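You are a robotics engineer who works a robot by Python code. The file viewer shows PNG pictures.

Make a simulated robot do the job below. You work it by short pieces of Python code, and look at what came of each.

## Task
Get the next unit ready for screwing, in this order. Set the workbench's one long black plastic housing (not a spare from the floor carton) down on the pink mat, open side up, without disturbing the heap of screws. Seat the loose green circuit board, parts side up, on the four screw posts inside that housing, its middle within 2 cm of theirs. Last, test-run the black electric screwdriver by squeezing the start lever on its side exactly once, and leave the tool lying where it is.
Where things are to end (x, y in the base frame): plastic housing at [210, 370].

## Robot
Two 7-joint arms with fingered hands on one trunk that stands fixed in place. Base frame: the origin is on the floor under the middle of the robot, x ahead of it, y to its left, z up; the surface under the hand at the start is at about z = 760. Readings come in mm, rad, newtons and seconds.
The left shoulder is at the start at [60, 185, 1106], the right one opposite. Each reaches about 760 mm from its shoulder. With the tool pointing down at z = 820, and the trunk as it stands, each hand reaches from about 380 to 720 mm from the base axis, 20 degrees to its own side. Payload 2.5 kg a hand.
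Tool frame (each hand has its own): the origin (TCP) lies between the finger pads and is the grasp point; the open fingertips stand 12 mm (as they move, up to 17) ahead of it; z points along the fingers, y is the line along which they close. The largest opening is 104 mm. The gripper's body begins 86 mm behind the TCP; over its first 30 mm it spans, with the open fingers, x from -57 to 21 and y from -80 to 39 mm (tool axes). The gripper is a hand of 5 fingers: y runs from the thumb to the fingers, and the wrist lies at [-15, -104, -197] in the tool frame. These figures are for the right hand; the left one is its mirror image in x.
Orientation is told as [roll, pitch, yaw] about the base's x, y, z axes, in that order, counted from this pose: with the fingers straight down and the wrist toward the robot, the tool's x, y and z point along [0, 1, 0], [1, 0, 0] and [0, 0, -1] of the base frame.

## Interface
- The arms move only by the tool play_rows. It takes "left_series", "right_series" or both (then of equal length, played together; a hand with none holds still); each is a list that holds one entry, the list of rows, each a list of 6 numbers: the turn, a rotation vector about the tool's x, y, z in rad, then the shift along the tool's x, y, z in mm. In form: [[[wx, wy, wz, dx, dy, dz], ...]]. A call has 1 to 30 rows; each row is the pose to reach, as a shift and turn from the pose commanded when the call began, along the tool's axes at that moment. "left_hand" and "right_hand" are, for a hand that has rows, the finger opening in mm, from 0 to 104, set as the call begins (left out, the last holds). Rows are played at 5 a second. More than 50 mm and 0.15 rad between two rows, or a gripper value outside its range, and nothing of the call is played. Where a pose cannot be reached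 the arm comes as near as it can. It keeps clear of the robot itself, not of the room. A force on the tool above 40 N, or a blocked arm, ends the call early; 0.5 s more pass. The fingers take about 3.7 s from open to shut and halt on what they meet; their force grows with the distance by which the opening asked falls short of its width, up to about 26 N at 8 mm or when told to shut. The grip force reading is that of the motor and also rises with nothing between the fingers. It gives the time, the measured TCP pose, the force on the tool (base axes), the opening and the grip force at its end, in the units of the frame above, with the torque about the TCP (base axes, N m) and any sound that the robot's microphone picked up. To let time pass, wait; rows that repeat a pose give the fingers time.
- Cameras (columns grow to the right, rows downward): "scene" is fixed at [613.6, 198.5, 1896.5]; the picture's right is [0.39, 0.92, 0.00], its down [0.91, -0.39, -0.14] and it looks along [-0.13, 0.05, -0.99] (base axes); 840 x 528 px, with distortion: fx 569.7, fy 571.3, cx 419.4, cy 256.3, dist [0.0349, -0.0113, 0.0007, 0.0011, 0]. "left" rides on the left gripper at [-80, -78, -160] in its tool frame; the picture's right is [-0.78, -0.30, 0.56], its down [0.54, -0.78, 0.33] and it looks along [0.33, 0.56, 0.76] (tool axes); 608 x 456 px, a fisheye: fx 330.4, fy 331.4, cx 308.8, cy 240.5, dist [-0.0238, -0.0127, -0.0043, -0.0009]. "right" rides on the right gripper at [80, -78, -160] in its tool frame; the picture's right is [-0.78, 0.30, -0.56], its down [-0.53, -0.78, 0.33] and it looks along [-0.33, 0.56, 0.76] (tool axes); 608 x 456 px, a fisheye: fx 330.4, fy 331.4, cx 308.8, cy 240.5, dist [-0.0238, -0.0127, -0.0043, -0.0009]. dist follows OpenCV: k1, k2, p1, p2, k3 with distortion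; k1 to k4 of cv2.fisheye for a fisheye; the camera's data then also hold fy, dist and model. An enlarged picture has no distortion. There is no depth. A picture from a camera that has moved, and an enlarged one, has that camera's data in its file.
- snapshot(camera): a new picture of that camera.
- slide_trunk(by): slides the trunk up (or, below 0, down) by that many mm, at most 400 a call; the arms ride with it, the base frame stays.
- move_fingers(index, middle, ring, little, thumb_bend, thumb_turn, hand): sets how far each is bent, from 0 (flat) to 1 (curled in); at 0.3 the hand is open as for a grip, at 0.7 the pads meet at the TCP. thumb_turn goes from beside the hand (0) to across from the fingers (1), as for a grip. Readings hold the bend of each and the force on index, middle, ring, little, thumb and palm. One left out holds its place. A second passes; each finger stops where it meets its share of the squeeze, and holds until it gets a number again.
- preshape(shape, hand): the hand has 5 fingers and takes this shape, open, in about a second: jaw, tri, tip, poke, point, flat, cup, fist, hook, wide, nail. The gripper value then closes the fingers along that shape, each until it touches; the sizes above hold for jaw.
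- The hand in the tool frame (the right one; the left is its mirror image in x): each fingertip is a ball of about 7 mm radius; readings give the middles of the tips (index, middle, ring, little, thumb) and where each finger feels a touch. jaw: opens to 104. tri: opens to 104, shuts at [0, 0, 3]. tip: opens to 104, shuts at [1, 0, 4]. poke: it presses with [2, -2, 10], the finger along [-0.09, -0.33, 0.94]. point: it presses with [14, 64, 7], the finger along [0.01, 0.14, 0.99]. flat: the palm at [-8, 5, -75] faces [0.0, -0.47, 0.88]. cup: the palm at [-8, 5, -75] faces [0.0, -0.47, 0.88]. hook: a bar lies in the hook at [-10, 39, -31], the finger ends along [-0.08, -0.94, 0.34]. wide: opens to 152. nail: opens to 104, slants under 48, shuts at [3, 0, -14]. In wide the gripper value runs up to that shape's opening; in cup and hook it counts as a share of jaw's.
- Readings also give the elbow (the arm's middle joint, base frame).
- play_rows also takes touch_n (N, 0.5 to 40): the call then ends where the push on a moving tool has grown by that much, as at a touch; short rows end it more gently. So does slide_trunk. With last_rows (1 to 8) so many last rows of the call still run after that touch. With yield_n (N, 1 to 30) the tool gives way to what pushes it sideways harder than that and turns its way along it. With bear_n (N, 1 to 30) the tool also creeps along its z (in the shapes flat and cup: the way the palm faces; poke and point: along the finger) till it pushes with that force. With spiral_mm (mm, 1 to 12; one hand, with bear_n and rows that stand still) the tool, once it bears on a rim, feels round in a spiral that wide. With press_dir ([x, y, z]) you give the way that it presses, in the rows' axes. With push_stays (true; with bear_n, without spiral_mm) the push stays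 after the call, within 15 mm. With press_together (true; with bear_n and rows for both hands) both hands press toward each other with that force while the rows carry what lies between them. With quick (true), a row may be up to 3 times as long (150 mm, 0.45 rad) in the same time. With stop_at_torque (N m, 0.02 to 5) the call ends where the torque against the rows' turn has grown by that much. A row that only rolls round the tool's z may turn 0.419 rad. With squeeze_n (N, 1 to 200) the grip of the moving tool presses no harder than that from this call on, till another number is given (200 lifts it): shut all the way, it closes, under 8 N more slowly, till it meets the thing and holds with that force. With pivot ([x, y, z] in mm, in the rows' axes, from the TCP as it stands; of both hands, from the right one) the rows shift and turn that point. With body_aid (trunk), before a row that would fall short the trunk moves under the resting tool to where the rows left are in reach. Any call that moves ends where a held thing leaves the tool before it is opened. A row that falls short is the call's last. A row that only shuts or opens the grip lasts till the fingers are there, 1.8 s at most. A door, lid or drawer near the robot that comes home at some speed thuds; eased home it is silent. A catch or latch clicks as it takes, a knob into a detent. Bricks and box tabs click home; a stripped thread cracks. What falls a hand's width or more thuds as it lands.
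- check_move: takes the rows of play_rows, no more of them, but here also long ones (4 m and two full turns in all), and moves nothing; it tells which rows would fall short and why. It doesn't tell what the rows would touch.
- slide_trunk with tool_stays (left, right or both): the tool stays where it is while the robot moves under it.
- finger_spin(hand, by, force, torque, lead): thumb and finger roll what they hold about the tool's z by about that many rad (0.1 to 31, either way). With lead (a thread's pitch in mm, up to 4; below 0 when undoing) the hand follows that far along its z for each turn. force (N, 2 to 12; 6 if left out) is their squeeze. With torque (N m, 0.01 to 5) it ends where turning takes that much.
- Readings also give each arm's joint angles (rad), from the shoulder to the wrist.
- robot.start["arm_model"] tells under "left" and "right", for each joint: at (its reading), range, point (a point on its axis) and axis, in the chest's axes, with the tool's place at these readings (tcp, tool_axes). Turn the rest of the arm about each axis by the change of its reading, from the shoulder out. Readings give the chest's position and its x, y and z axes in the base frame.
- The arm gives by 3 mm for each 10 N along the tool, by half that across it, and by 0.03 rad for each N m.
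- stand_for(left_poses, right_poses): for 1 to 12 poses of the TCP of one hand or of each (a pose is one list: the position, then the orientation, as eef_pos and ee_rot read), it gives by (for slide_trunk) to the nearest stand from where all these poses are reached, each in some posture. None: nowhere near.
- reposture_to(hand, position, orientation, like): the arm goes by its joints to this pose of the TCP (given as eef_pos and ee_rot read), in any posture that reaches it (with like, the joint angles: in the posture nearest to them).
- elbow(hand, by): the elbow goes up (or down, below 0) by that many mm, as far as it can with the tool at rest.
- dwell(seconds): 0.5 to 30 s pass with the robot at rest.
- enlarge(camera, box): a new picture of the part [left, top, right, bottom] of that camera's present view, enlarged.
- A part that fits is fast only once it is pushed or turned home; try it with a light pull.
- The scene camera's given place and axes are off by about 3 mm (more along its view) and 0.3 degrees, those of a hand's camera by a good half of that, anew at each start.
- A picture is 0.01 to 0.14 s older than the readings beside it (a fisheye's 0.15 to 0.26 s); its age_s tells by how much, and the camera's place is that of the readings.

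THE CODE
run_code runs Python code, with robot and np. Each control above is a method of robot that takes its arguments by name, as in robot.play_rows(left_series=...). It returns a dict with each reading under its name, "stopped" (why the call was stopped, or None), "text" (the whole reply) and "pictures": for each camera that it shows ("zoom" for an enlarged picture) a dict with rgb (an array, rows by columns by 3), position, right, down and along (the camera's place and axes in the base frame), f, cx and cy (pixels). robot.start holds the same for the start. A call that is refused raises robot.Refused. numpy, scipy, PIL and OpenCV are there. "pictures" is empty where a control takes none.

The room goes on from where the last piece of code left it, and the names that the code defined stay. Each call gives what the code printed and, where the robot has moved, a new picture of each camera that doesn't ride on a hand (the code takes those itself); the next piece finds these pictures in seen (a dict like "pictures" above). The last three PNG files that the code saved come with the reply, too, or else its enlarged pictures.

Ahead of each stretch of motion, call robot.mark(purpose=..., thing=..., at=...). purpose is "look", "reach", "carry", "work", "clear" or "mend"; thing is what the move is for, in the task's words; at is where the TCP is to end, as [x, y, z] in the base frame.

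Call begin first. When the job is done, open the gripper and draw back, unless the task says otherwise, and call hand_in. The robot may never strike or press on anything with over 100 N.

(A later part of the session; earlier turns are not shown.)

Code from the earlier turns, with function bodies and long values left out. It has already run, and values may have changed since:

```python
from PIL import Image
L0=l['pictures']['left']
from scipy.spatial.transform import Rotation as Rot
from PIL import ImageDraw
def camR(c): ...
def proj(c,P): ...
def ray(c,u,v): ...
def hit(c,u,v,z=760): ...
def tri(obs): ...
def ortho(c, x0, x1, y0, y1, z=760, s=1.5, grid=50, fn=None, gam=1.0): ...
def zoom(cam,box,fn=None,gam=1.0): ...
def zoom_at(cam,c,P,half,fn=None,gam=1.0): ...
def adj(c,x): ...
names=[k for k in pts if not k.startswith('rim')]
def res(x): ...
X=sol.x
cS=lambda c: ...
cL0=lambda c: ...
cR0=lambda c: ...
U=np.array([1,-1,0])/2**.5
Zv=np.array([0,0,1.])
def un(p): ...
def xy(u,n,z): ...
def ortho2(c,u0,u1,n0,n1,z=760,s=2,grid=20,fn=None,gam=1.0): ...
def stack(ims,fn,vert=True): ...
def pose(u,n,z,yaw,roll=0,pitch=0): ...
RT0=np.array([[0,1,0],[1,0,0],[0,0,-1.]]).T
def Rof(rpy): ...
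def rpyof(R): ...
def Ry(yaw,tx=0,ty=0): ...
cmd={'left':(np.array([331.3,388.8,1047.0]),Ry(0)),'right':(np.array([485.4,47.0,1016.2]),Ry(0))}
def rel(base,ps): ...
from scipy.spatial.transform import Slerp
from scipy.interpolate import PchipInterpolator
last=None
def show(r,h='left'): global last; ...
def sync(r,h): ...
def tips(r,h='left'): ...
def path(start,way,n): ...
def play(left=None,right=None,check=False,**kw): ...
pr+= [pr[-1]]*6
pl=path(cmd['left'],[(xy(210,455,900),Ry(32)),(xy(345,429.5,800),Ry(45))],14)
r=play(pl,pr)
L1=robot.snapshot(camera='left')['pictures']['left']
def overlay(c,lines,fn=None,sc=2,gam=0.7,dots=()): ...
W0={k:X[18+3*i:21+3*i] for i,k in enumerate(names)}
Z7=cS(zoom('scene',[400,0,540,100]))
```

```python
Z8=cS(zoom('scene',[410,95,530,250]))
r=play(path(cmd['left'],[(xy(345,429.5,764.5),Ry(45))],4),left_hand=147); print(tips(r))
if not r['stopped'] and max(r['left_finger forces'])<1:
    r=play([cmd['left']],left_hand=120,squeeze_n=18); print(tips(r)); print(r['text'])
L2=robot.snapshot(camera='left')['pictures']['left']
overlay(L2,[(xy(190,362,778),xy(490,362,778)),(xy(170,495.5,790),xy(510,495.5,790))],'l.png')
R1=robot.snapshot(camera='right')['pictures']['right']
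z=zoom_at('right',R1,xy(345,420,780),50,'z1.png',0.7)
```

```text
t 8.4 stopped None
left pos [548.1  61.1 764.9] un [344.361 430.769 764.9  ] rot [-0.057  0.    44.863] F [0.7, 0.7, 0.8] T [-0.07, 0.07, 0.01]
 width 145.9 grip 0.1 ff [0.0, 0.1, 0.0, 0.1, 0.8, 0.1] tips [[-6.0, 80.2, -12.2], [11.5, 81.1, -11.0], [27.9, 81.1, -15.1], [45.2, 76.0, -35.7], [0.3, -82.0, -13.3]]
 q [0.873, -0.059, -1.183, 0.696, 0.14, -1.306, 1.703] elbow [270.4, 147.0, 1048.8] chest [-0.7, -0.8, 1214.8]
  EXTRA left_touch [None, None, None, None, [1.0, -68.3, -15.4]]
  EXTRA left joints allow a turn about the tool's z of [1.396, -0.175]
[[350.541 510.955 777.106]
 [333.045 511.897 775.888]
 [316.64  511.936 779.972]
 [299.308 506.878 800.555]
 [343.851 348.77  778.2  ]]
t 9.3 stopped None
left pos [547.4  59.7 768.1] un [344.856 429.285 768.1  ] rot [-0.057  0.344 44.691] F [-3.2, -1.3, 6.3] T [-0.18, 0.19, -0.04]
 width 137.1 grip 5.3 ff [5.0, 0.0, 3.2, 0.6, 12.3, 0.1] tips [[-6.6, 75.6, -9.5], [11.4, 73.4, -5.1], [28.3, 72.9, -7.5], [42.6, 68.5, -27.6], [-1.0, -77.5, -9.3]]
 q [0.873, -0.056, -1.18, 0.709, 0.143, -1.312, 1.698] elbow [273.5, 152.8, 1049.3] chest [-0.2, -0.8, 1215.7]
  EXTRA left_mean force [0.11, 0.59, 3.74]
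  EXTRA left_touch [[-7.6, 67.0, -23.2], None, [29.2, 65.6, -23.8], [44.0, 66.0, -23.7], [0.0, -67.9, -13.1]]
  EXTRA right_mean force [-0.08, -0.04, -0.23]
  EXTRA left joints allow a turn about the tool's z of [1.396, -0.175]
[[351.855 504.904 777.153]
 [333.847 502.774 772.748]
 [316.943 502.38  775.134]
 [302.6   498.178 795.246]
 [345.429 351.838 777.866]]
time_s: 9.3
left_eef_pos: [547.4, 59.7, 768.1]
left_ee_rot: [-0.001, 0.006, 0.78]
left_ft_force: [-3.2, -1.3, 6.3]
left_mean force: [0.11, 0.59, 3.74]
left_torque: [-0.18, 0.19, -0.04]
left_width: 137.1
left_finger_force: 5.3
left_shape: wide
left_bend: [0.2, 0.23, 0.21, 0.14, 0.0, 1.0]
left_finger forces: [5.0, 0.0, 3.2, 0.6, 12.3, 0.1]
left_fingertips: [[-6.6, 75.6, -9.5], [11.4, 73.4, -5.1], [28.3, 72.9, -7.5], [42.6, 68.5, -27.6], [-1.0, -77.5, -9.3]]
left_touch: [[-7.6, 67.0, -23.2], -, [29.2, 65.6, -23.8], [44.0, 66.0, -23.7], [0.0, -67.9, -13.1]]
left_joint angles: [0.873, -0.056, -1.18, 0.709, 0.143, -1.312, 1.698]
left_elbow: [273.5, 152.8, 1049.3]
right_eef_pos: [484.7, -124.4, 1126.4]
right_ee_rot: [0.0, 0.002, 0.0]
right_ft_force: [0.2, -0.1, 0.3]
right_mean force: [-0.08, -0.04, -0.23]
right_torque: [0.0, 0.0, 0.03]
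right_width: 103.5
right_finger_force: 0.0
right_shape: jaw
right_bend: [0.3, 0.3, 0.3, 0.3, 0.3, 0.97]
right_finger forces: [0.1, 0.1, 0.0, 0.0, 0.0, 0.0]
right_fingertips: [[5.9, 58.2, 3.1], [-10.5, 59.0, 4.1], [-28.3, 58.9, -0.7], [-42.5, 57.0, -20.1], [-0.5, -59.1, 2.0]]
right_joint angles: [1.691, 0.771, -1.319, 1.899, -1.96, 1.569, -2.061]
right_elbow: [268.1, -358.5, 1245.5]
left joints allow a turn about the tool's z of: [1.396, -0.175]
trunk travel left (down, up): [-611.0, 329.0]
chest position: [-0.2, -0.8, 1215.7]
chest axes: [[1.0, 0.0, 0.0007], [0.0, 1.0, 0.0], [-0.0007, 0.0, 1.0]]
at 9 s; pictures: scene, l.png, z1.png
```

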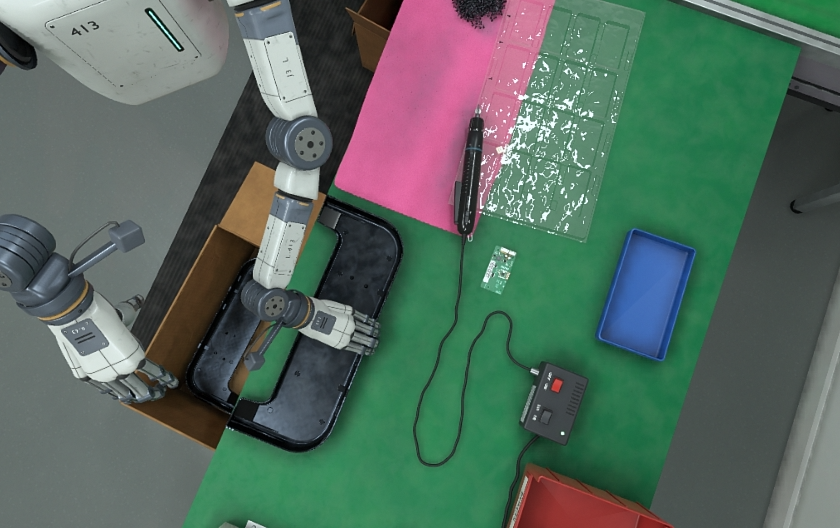

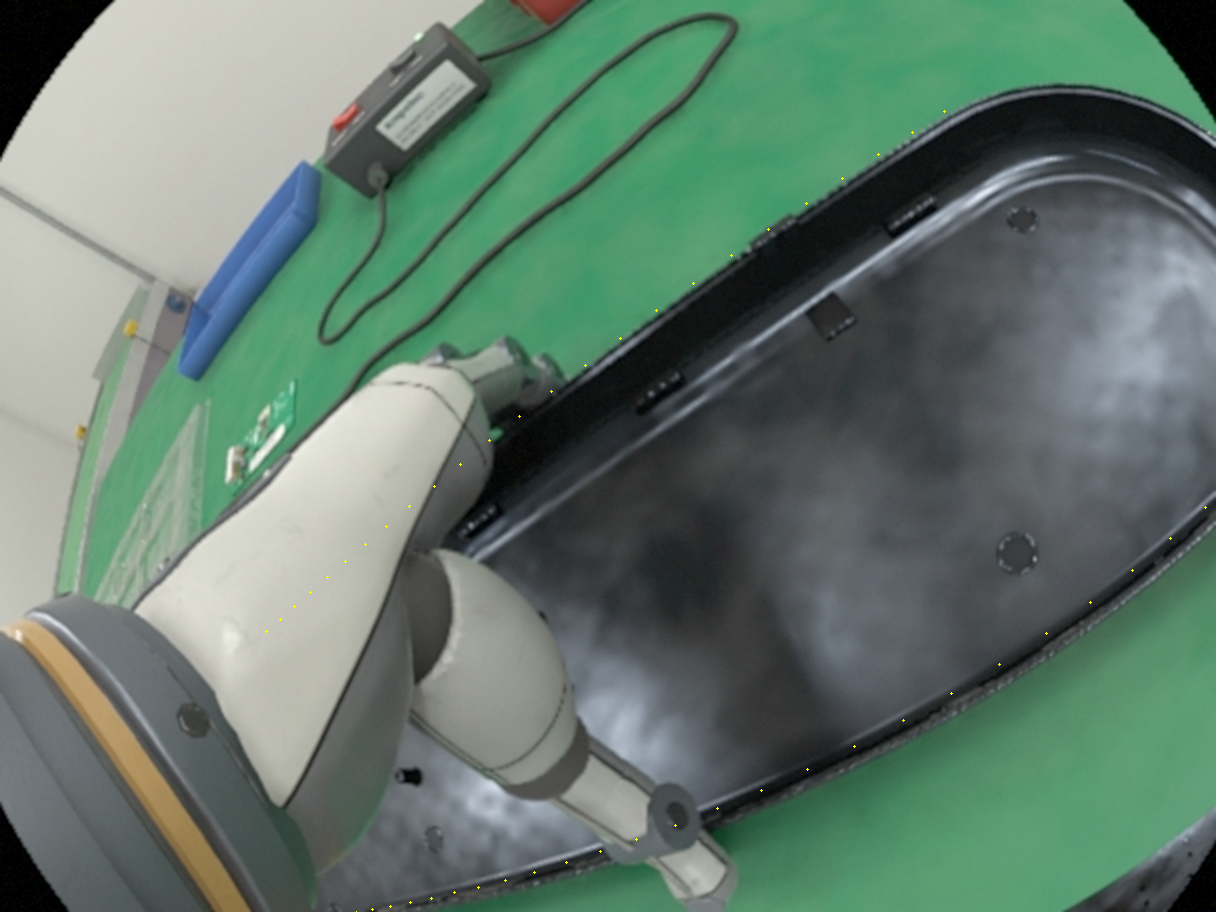

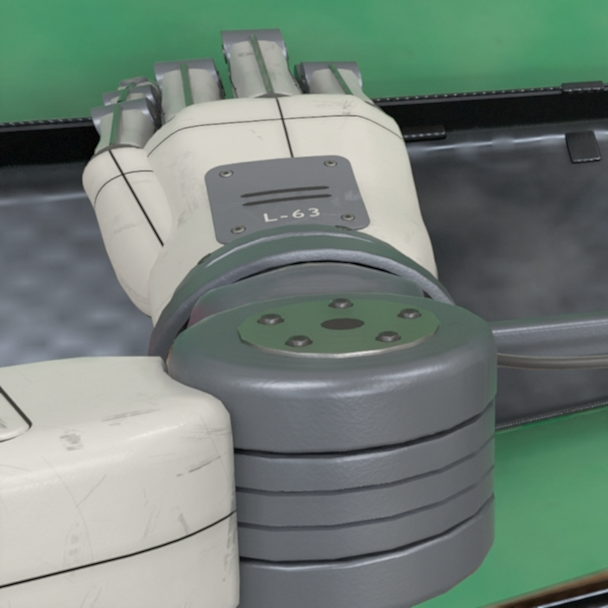

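```python
Zg0=zoom('left',[280,360,420,456],'z1.png',0.7)
robot.mark(purpose='carry',thing='plastic housing',at=[float(v) for v in xy(-96,426,768)])
r=play(path(cmd['left'],[(xy(345,429.5,786),Ry(45))],4)); print(tips(r))
L3=robot.snapshot(camera='left')['pictures']['left']
overlay(L3,[],'l.png')
Zg1=zoom('left',[280,360,420,456],'z2.png',0.7)
```

```text
t 10.6 stopped stopped in row 4 (left hand): the held thing left the tool; the commanded pose is now the measured one
left pos [547.9  61.1 786.1] un [344.22  430.628 786.1  ] rot [-0.057 -0.115 44.863] F [0.7, 0.2, 0.4] T [0.0, -0.03, 0.02]
 width 128.1 grip 9.4 ff [1.0, 0.0, 0.0, 0.1, 0.0, 0.0] tips [[-5.5, 68.0, -2.7], [11.6, 68.7, -2.9], [28.4, 69.7, -5.8], [44.0, 71.8, -30.7], [0.2, -67.0, -2.1]]
 q [0.909, 0.0, -1.241, 0.826, 0.213, -1.393, 1.719] elbow [276.6, 165.0, 1054.3] chest [0.5, -0.6, 1216.4]
  EXTRA left_touch [[-6.5, 61.7, -4.0], None, None, None, None]
  EXTRA left joints allow a turn about the tool's z of [1.396, -0.175]
  EXTRA stopped in row 4 (left hand) the held thing left the tool; the commanded pose is now the measured one
[[349.88  498.609 788.941]
 [332.781 499.35  789.126]
 [315.981 500.384 792.011]
 [300.361 502.472 816.9  ]
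 [343.857 363.625 788.066]]
at 11 s; pictures: scene, z1.png, l.png, z2.png
```

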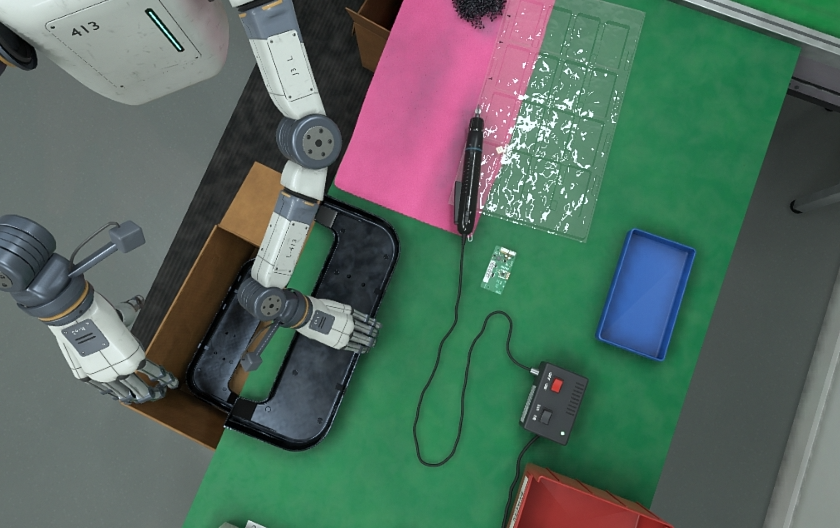

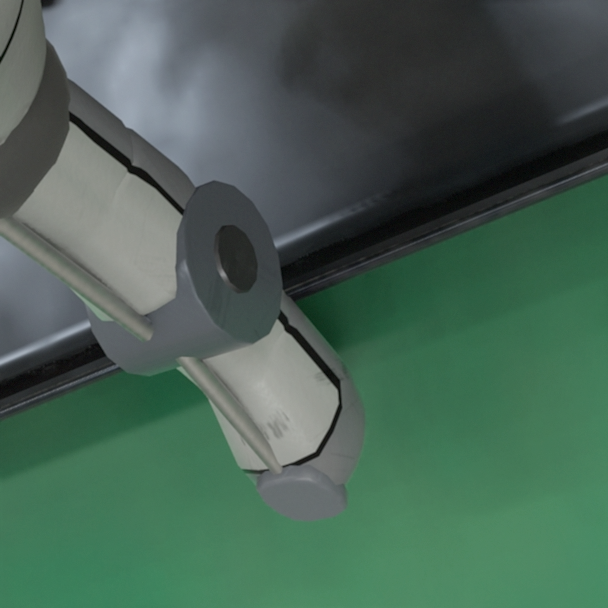

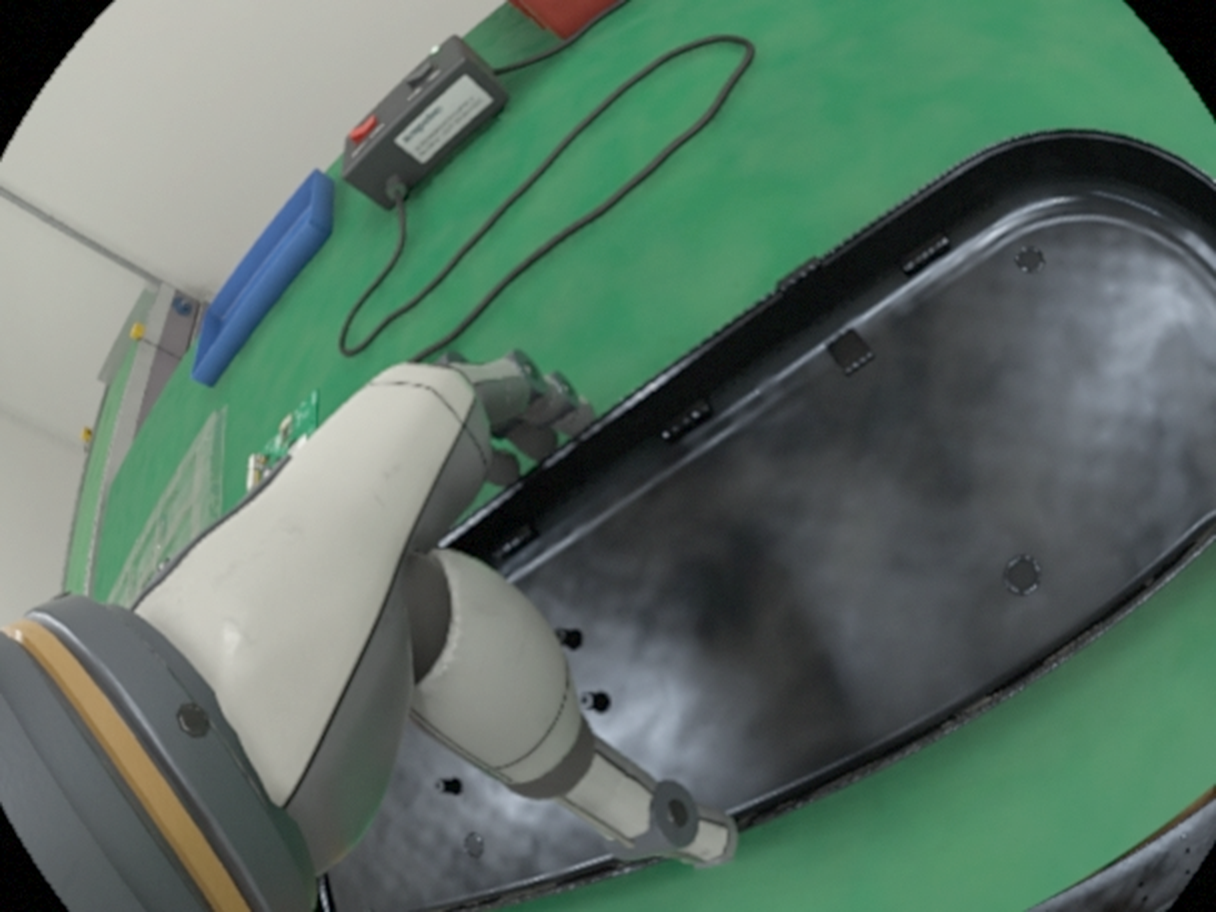

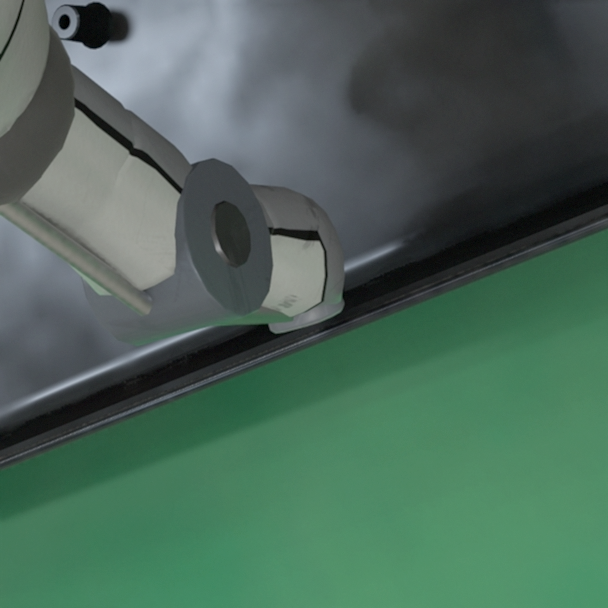

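```python
print(r['left_bend'])
def toolcam(c,p,R):
    d=dict(c); d['position']=R.T@(c['position']-p)
    for k in('right','down','along'): d[k]=R.T@c[k]
    return d
TC=dict(L0); TC.update(position=np.array([-80,-78,-160.]))
TC=toolcam(L0,np.array(robot.start['left_eef_pos']),Rof(robot.start['left_ee_rot']))
def tz(z):
    d=dict(z); d.update({k:TC[k] for k in('position','right','down','along')}); return d
def hitx(c,u,v,x):
    d=ray(c,u,v); return c['position']+d*(x-c['position'][0])/d[0]
for x in(-10,-12):
    print(x,'IP137',hitx(tz(Zg0),236,259,x),'IP120',hitx(tz(Zg1),232,233,x),'IP152',hitx(TC,680/2,818/2,x),'IPjaw',hitx(TC,688/2,770/2,x))
print('nail137',hitx(tz(Zg0),302,495,0),'nail120',hitx(tz(Zg1),308,318,0))
Zi=zoom('left',[210,160,310,250],'z1.png',0.7)
ZS2=cS(zoom('scene',[215,190,420,460]))
ortho2(ZS2,80,600,280,530,z=790,s=3,fn='o1.png',gam=0.6)
Zs=zoom('scene',[330,295,400,370],'z2.png',0.7)
for nm,(u,v) in {'M4':(1022,575),'M5':(1029,260),'M3':(474,844)}.items(): print(nm,un(hit(L3,u/2-.5,v/2-.5,762.8)),un(W0[nm]))
for nm,(u,v) in {'M4':(1017,570),'M5':(1027,275),'M3':(499,828)}.items(): print(nm,un(hit(L1,u/2-.5,v/2-.5,762.8)),un(W0[nm]))
```

```text
[0.26, 0.25, 0.23, 0.1, 0.01, 1.0]
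-10 IP137 [-10.    -66.942 -32.882] IP120 [-10.    -64.349 -31.909] IP152 [-10.    -67.428 -32.281] IPjaw [-10.    -56.295 -20.959]
-12 IP137 [-12.    -67.262 -36.491] IP120 [-12.    -64.742 -35.546] IP152 [-12.    -67.735 -35.907] IPjaw [-12.    -56.917 -24.906]
nail137 [  0.    -89.563 -17.164] nail120 [  0.    -73.626  -1.308]
M4 [444.025 384.642 762.8  ] [444.139 389.159 762.793]
M5 [508.837 466.099 762.8  ] [509.407 469.214 762.769]
M3 [231.298 384.019 762.8  ] [234.402 389.086 762.804]
M4 [445.492 388.82  762.8  ] [444.139 389.159 762.793]
M5 [510.138 469.488 762.8  ] [509.407 469.214 762.769]
M3 [234.886 388.802 762.8  ] [234.402 389.086 762.804]
at 11 s; pictures: z1.png, o1.png, z2.png
```

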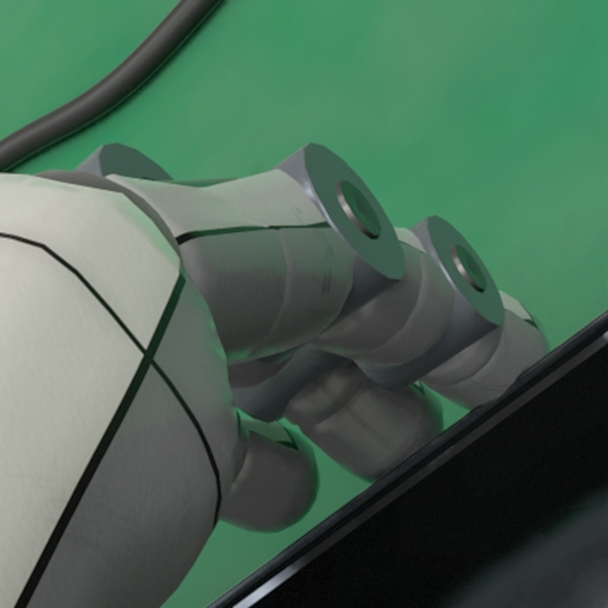

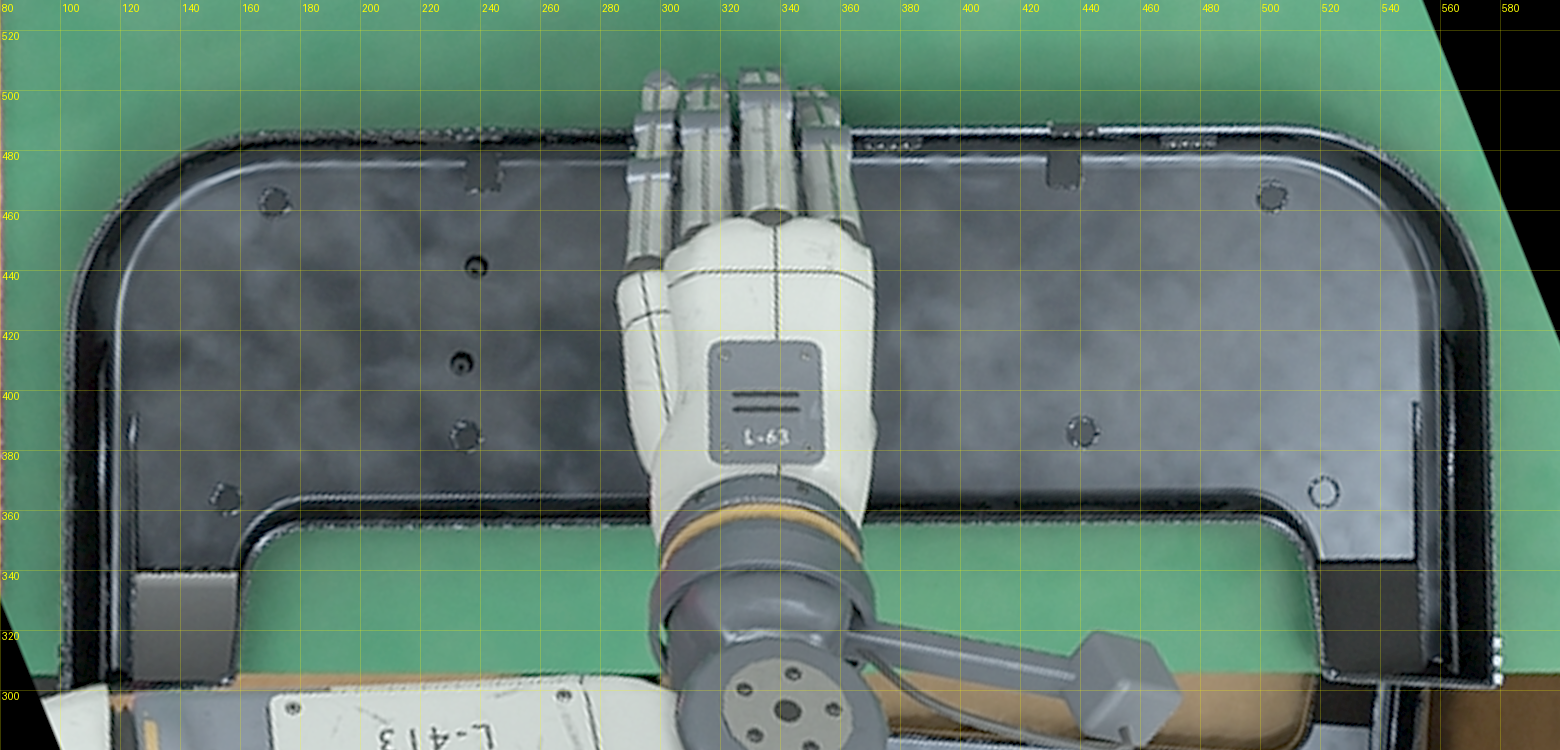

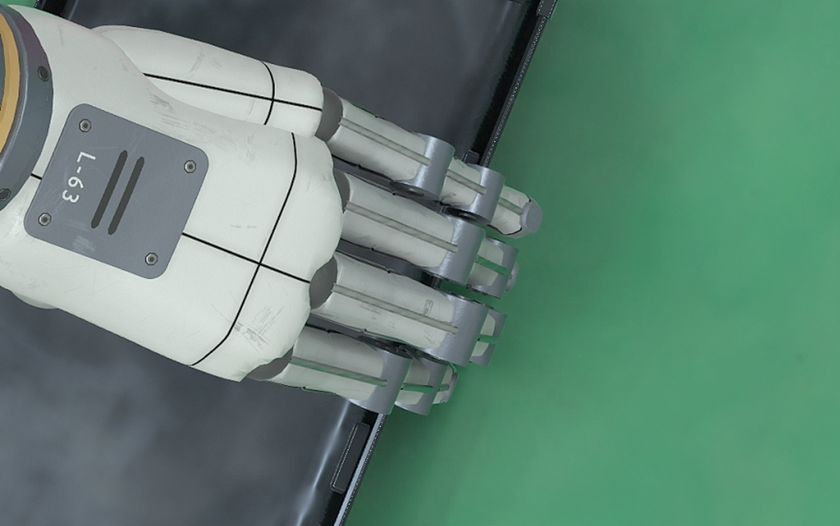

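```python
robot.mark(purpose='mend',thing='plastic housing',at=[float(v) for v in xy(344,413.5,767)])
r=robot.move_fingers(index=0.04,middle=0.06,ring=0.04,little=0.0,hand='left'); show(r); print(tips(r),r['left_bend'])
L4=robot.snapshot(camera='left')['pictures']['left']
overlay(L4,[(xy(190,356.6,779),xy(490,358,779)),(xy(170,490,790),xy(510,491.6,790))],'l.png')
Zi=zoom('left',[200,140,310,240],'z1.png',0.7)
```

```text
t 12.2 stopped None
left pos [548.   61.  786.1] un [344.361 430.628 786.1  ] rot [-0.057 -0.115 44.863] F [1.1, -0.1, 0.4] T [0.04, 0.01, 0.04]
 width 132.7 grip 0.0 ff [0.0, 0.1, 0.0, 0.0, 0.0, 0.0] tips [[-11.3, 90.6, -18.8], [10.9, 85.1, -5.3], [30.9, 89.1, -15.8], [53.7, 76.1, -36.0], [-0.1, -55.1, 0.6]]
 q [0.909, 0.0, -1.239, 0.827, 0.213, -1.391, 1.719] elbow [276.6, 165.0, 1054.3] chest [0.5, -0.6, 1216.4]
  EXTRA left_mean force [0.05, 0.24, 0.26]
  EXTRA right_mean force [-0.02, 0.09, 0.2]
[[355.859 521.163 805.092]
 [333.66  515.743 791.559]
 [313.659 519.77  802.047]
 [290.808 506.785 822.198]
 [344.329 375.529 785.39 ]] [0.05, 0.15, 0.08, 0.0, 0.33, 1.0]
at 12 s; pictures: scene, l.png, z1.png
```

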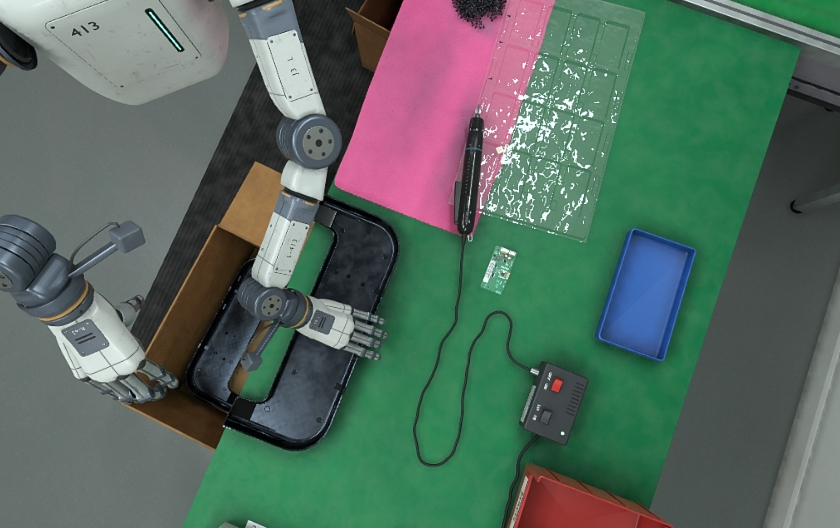

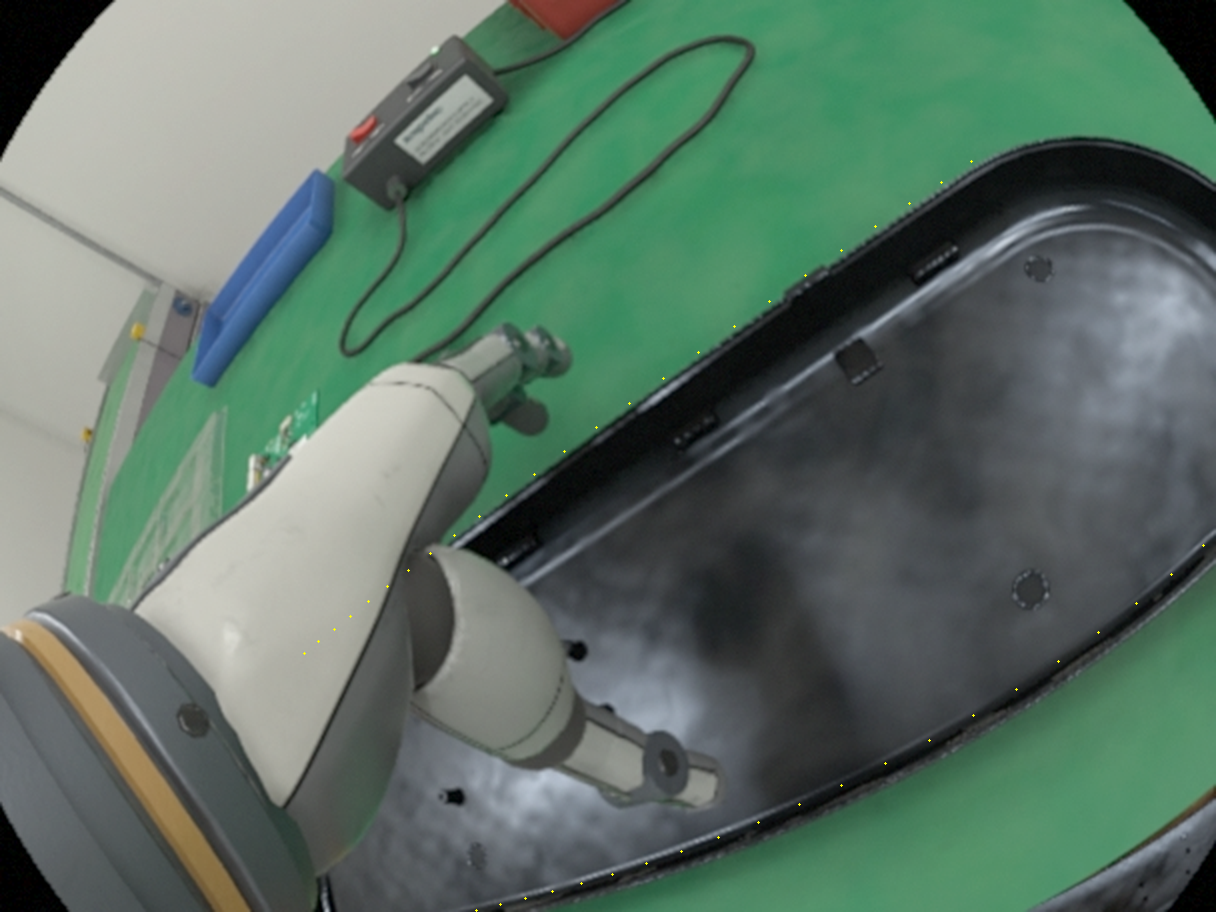

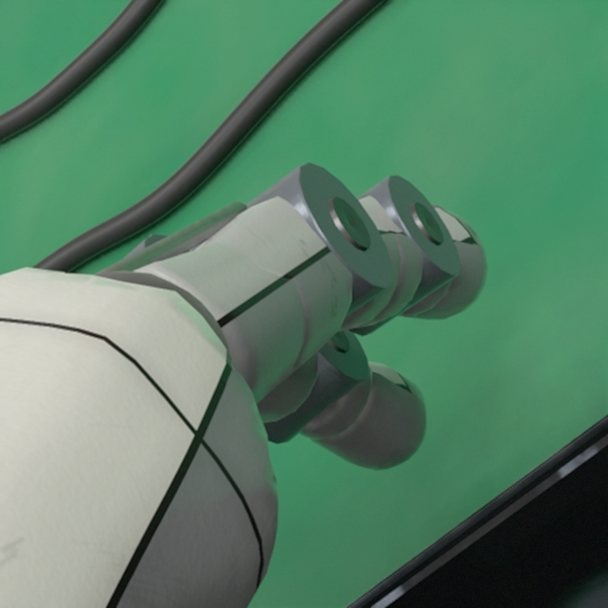

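```python
r=robot.move_fingers(thumb_bend=0.18,hand='left'); show(r); print(tips(r),r['left_bend'])
L4=robot.snapshot(camera='left')['pictures']['left']
overlay(L4,[(xy(190,352.6,779),xy(490,354,779)),(xy(170,486,790),xy(510,487.6,790))],'l.png')
Zg2=zoom('left',[280,360,420,456],'z2.png',0.7)
Zi=zoom('left',[200,140,310,240],'z1.png',0.7)
```

```text
t 13.3 stopped None
left pos [548.   61.1 786.1] un [344.29  430.699 786.1  ] rot [-0.057 -0.115 44.863] F [-0.6, 0.0, 0.3] T [-0.02, 0.02, 0.03]
 width 146.8 grip 0.0 ff [0.0, 0.1, 0.0, 0.0, 0.0, 0.0] tips [[-11.0, 92.4, -20.0], [10.8, 97.7, -11.9], [31.7, 94.2, -19.5], [53.7, 76.1, -36.0], [15.1, -66.7, -4.2]]
 q [0.908, 0.0, -1.239, 0.827, 0.213, -1.391, 1.719] elbow [276.6, 165.0, 1054.3] chest [0.5, -0.6, 1216.4]
  EXTRA left_mean force [0.03, -0.21, -0.34]
  EXTRA right_mean force [0.26, -0.04, -0.17]
[[355.492 523.032 806.296]
 [333.713 528.4   798.185]
 [312.797 524.935 805.757]
 [290.737 506.855 822.198]
 [329.026 364.027 790.151]] [0.04, 0.06, 0.03, 0.0, 0.29, 1.0]
at 13 s; pictures: scene, l.png, z2.png, z1.png
```

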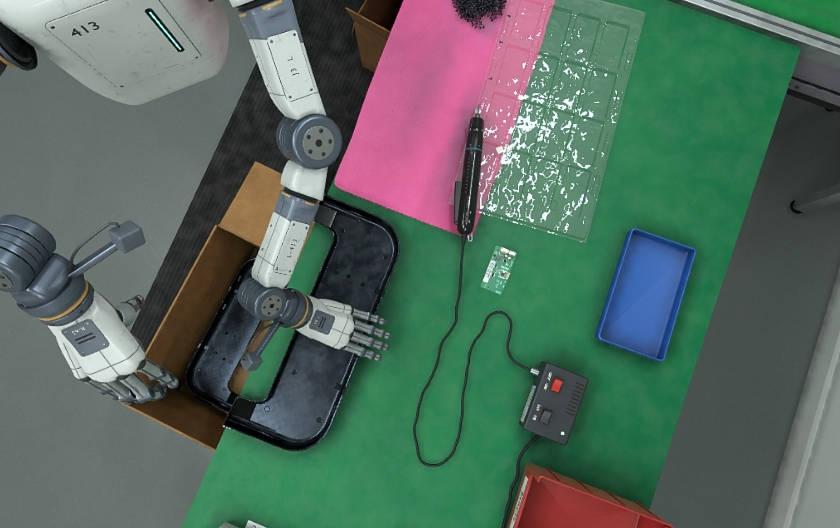

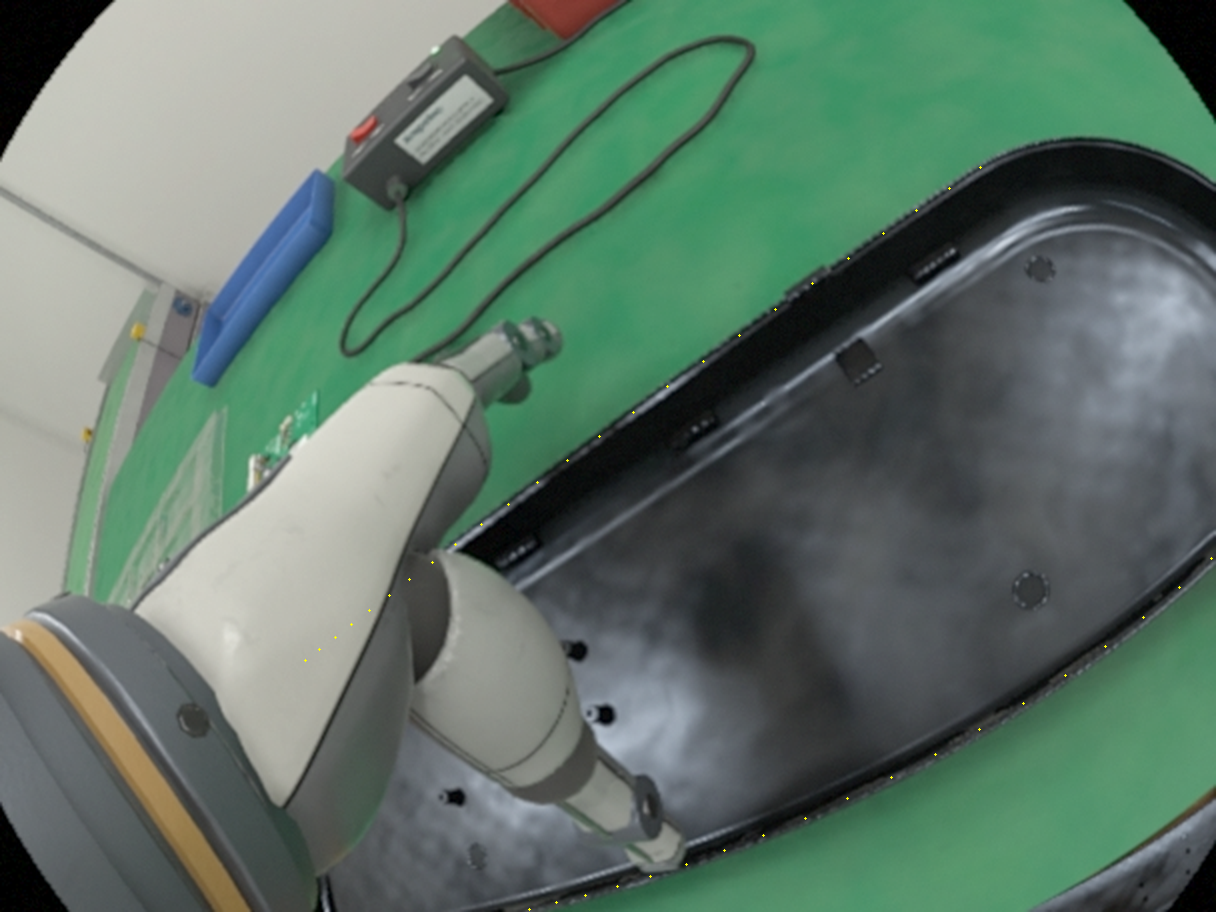

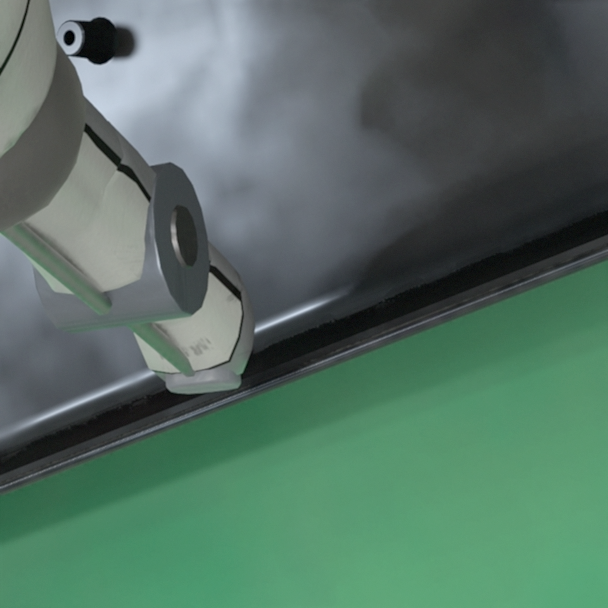

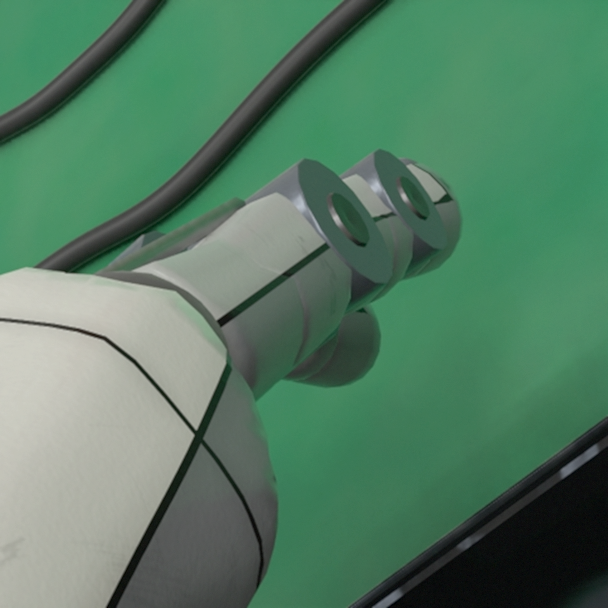

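```python
L5=robot.snapshot(camera='left')['pictures']['left']
print(np.abs(L5['rgb'].astype(int)-L4['rgb'])[380:440,300:380].mean(),np.abs(L5['rgb'].astype(int)-L4['rgb'])[100:160,300:380].mean())
Zg3=zoom('left',[260,350,400,456],'z2.png',0.7)
Zi3=zoom('left',[200,140,310,240])
for x in(-17,-19,-21): print(x,'PIP',hitx(tz(Zi),347,218,x+2),'DIP',hitx(tz(Zi),413,197,x))
for x in(-14,-16): print('jaw',x,'PIP',hitx(TC,548/2,415/2,x),'DIP',hitx(TC,592/2,432/2,x))
overlay(tz(Zi3),[],'z1.png',1,dots=[np.array(t) for t in r['left_fingertips']])
Zs=zoom('scene',[340,300,400,370],'z3.png',0.7)
for nm,(u,v) in {'M4':(1031,590),'M5':(1040,268),'M3':(477,856)}.items(): print(nm,un(hit(L4,u/2-.5,v/2-.5,762.8)),un(W0[nm]))
```

```text
6.6873611111111115 8.002847222222222
-17 PIP [-15.     71.204 -41.853] DIP [-17.     84.063 -27.615]
-19 PIP [-17.     66.644 -45.463] DIP [-19.     78.955 -31.787]
-21 PIP [-19.     62.083 -49.073] DIP [-21.     73.846 -35.959]
jaw -14 PIP [-14.     43.414 -37.563] DIP [-14.     49.432 -13.733]
jaw -16 PIP [-16.     39.757 -41.248] DIP [-16.     45.595 -18.134]
M4 [444.104 379.625 762.8  ] [444.139 389.159 762.793]
M5 [509.726 461.112 762.8  ] [509.407 469.214 762.769]
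M3 [231.001 379.098 762.8  ] [234.402 389.086 762.804]
at 13 s; pictures: z2.png, z1.png, z3.png
```

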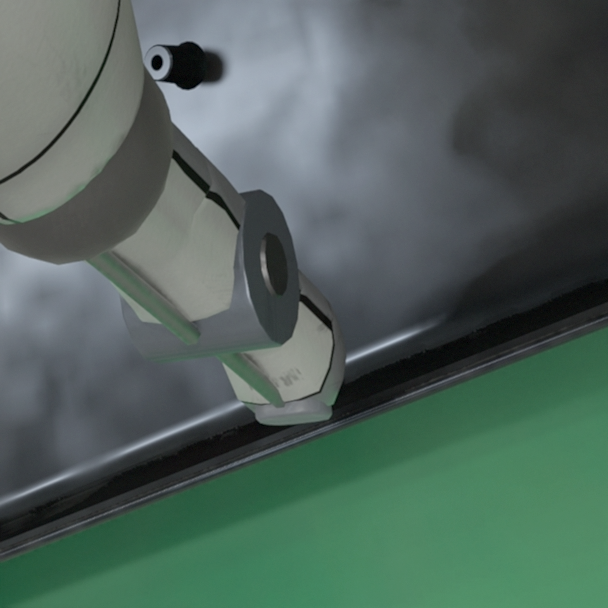

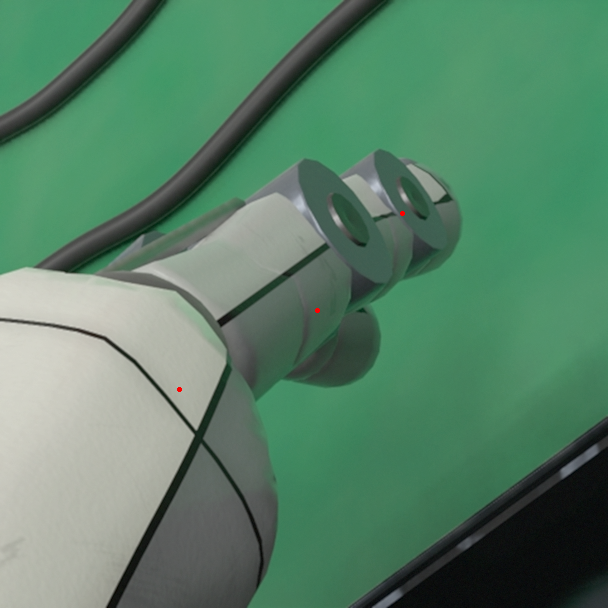

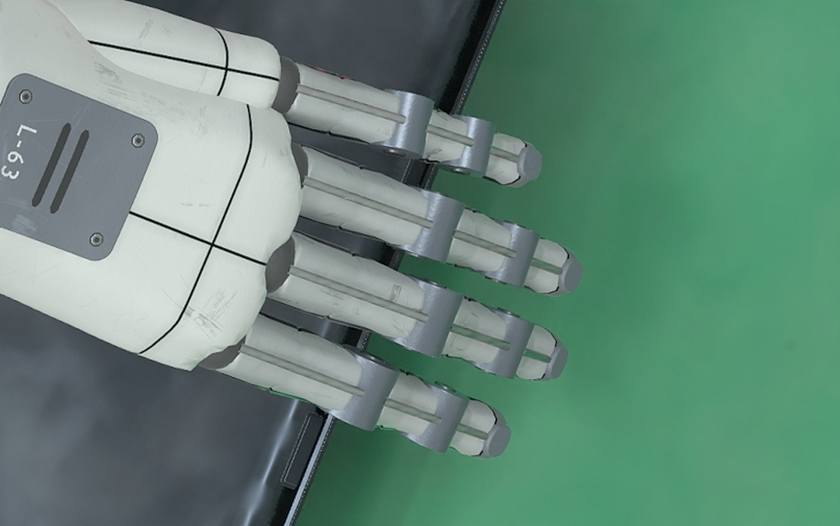

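```python
sync(r,'left')
GL=np.array([214,483.8,782.5]); GR=np.array([416,355,777.0])
def at(g,du=0,dn=0,dz=0,yaw=45): return (xy(g[0]+du,g[1]+dn,g[2]+dz),Ry(yaw))
pl=path(cmd['left'],[(xy(315,445,820),Ry(45)),at(GL,dz=40)],9); pl+=[pl[-1]]*6
pr=path(cmd['right'],[(xy(435,335,930),Ry(33)),at(GR,dz=40)],15)
play(pl,pr,check=True)
DU=-439
seq=[(0,0,0),(0,0,35),(DU/3,2,35),(2*DU/3,4,35),(DU,5,35),(DU,5,2),(DU,5,50)]
play(pl+[at(GL,*s) for s in seq],pr+[at(GR,*s) for s in seq],check=True)
```

```text
right hand would fall short: row 14, 15 (row 14: joint 7 at its end (1 is at the shoulder); short by 11.0 mm and 0.017 rad; another posture of the arm reaches the last pose; with body_aid the robot looks for a place from which the rows are in reach)
left fingertips at the last pose, as now bent (base frame): [[566.0, 248.0, 842.0], [555.0, 268.0, 833.0], [537.0, 280.0, 841.0], [509.0, 282.0, 858.0], [435.0, 154.0, 826.0]]
right fingertips at the last pose, as now bent (base frame): [[581.0, 2.0, 814.0], [594.0, -9.0, 813.0], [606.0, -21.0, 817.0], [615.0, -33.0, 836.0], [503.0, -85.0, 815.0]]
right hand would fall short: row 14, 15, 16, 17, 20, 21, 22 (row 14: joint 7 at its end (1 is at the shoulder); short by 11.0 mm and 0.017 rad; no clear posture reaches the last pose from here; it does with the tool turned by [0.192, 0.192, 0.0] rad about the base axes; with body_aid the robot looks for a place from which the rows are in reach)
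left fingertips at the last pose, as now bent (base frame): [[259.0, 562.0, 852.0], [247.0, 581.0, 843.0], [230.0, 593.0, 851.0], [202.0, 595.0, 868.0], [128.0, 467.0, 836.0]]
right fingertips at the last pose, as now bent (base frame): [[274.0, 316.0, 824.0], [287.0, 305.0, 823.0], [299.0, 293.0, 827.0], [308.0, 281.0, 846.0], [196.0, 229.0, 825.0]]
at 13 s; pictures: scene
```

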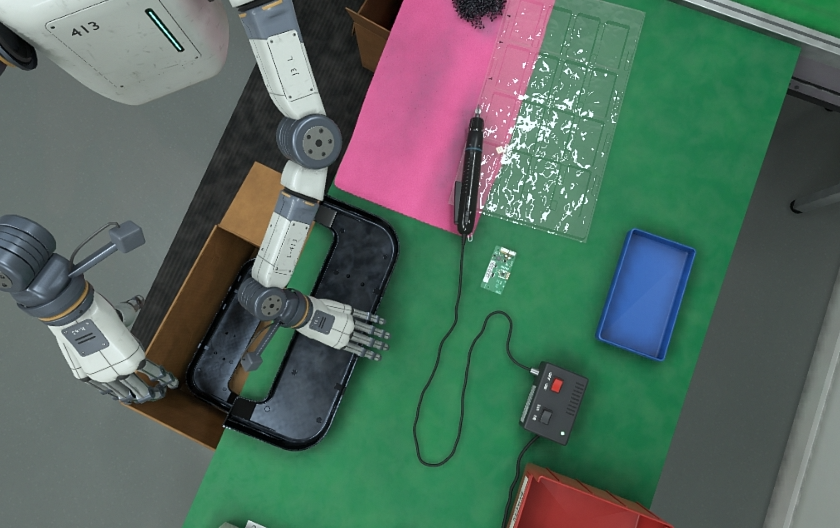

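```python
import re
def chk(left=None,right=None):
    a={}
    if left: a['left_series']=[rel(cmd['left'],left)]
    if right: a['right_series']=[rel(cmd['right'],right)]
    t=robot.check_move(**a)['text']
    return ' | '.join(l[:170] for l in t.split('\n') if 'fingertips' not in l)
print(Ry(45,0,12)[:,2]@U)
for ur in (450,488):
  for yaw,tx,ty in ((45,0,0),(45,0,12),(45,-10,0),(45,-10,12),(45,10,12),(37,0,12),(45,0,20)):
    g=np.array([ur,355,777.]);R=Ry(yaw,tx,ty)
    sq=[(0,0,40)]+seq
    l=[at(GL,dz=40)]+[at(GL,*s) for s in sq]
    rr=[(xy(ur,335,930),Ry(30))]+[(at(g,*s)[0],R) for s in sq]
    print(ur,yaw,tx,ty,chk(l,rr))
```

```text
-0.2079116908177593
450 45 0 0 right hand would fall short: row 2, 3, 4, 7, 8 (row 2: joint 7 at its end (1 is at the shoulder); short by 45.0 mm and 0.105 rad; the last pose is in reach with the trunk
450 45 0 12 right hand would fall short: row 2, 3, 4, 5 (row 2: joint 7 at its end (1 is at the shoulder); short by 72.0 mm and 0.209 rad; the last pose is in reach with the trunk mo
450 45 -10 0 right hand would fall short: row 2, 3, 4, 6, 7, 8, 9 (row 2: joint 7 at its end (1 is at the shoulder); short by 33.0 mm and 0.087 rad; another posture of the arm reaches
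450 45 -10 12 right hand would fall short: row 2, 3, 4, 5, 7, 8, 9 (row 2: joint 7 at its end (1 is at the shoulder); short by 67.0 mm and 0.209 rad; another posture of the arm reaches
450 45 10 12 right hand would fall short: row 2, 3, 4, 5 (row 2: joint 7 at its end (1 is at the shoulder); short by 74.0 mm and 0.244 rad; the last pose is in reach with the trunk mo
450 37 0 12 right hand would fall short: row 2, 3, 4, 5 (row 2: joint 7 at its end (1 is at the shoulder); short by 54.0 mm and 0.122 rad; another posture of the arm reaches the last
450 45 0 20 right hand would fall short: row 2, 3, 4, 5 (row 2: joint 7 at its end (1 is at the shoulder); short by 78.0 mm and 0.297 rad; the last pose is in reach with the trunk mo
488 45 0 0 right hand would fall short: row 2, 3, 4, 5 (row 2: joint 7 at its end (1 is at the shoulder); short by 85.0 mm and 0.192 rad; the last pose is in reach with the trunk mo
488 45 0 12 right hand would fall short: row 2, 3, 4, 5 (row 2: joint 7 at its end (1 is at the shoulder); short by 96.0 mm and 0.279 rad; the last pose is in reach with the trunk mo
488 45 -10 0 right hand would fall short: row 2, 3, 4, 5, 6, 7, 8, 9 (row 2: joint 7 at its end (1 is at the shoulder); short by 81.0 mm and 0.227 rad; another posture of the arm reac
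488 45 -10 12 right hand would fall short: row 2, 3, 4, 5, 7, 8, 9 (row 2: joint 7 at its end (1 is at the shoulder); short by 94.0 mm and 0.314 rad; another posture of the arm reaches
488 45 10 12 right hand would fall short: row 2, 3, 4, 5 (row 2: joint 7 at its end (1 is at the shoulder); short by 99.0 mm and 0.332 rad; the last pose is in reach with the trunk mo
488 37 0 12 right hand would fall short: row 2, 3, 4, 5 (row 2: joint 7 at its end (1 is at the shoulder); short by 90.0 mm and 0.192 rad; the last pose is in reach with the trunk mo
488 45 0 20 right hand would fall short: row 2, 3, 4, 5, 6 (row 2: joint 7 at its end (1 is at the shoulder); short by 100.0 mm and 0.384 rad; another posture of the arm reaches the
at 13 s; pictures: scene
```

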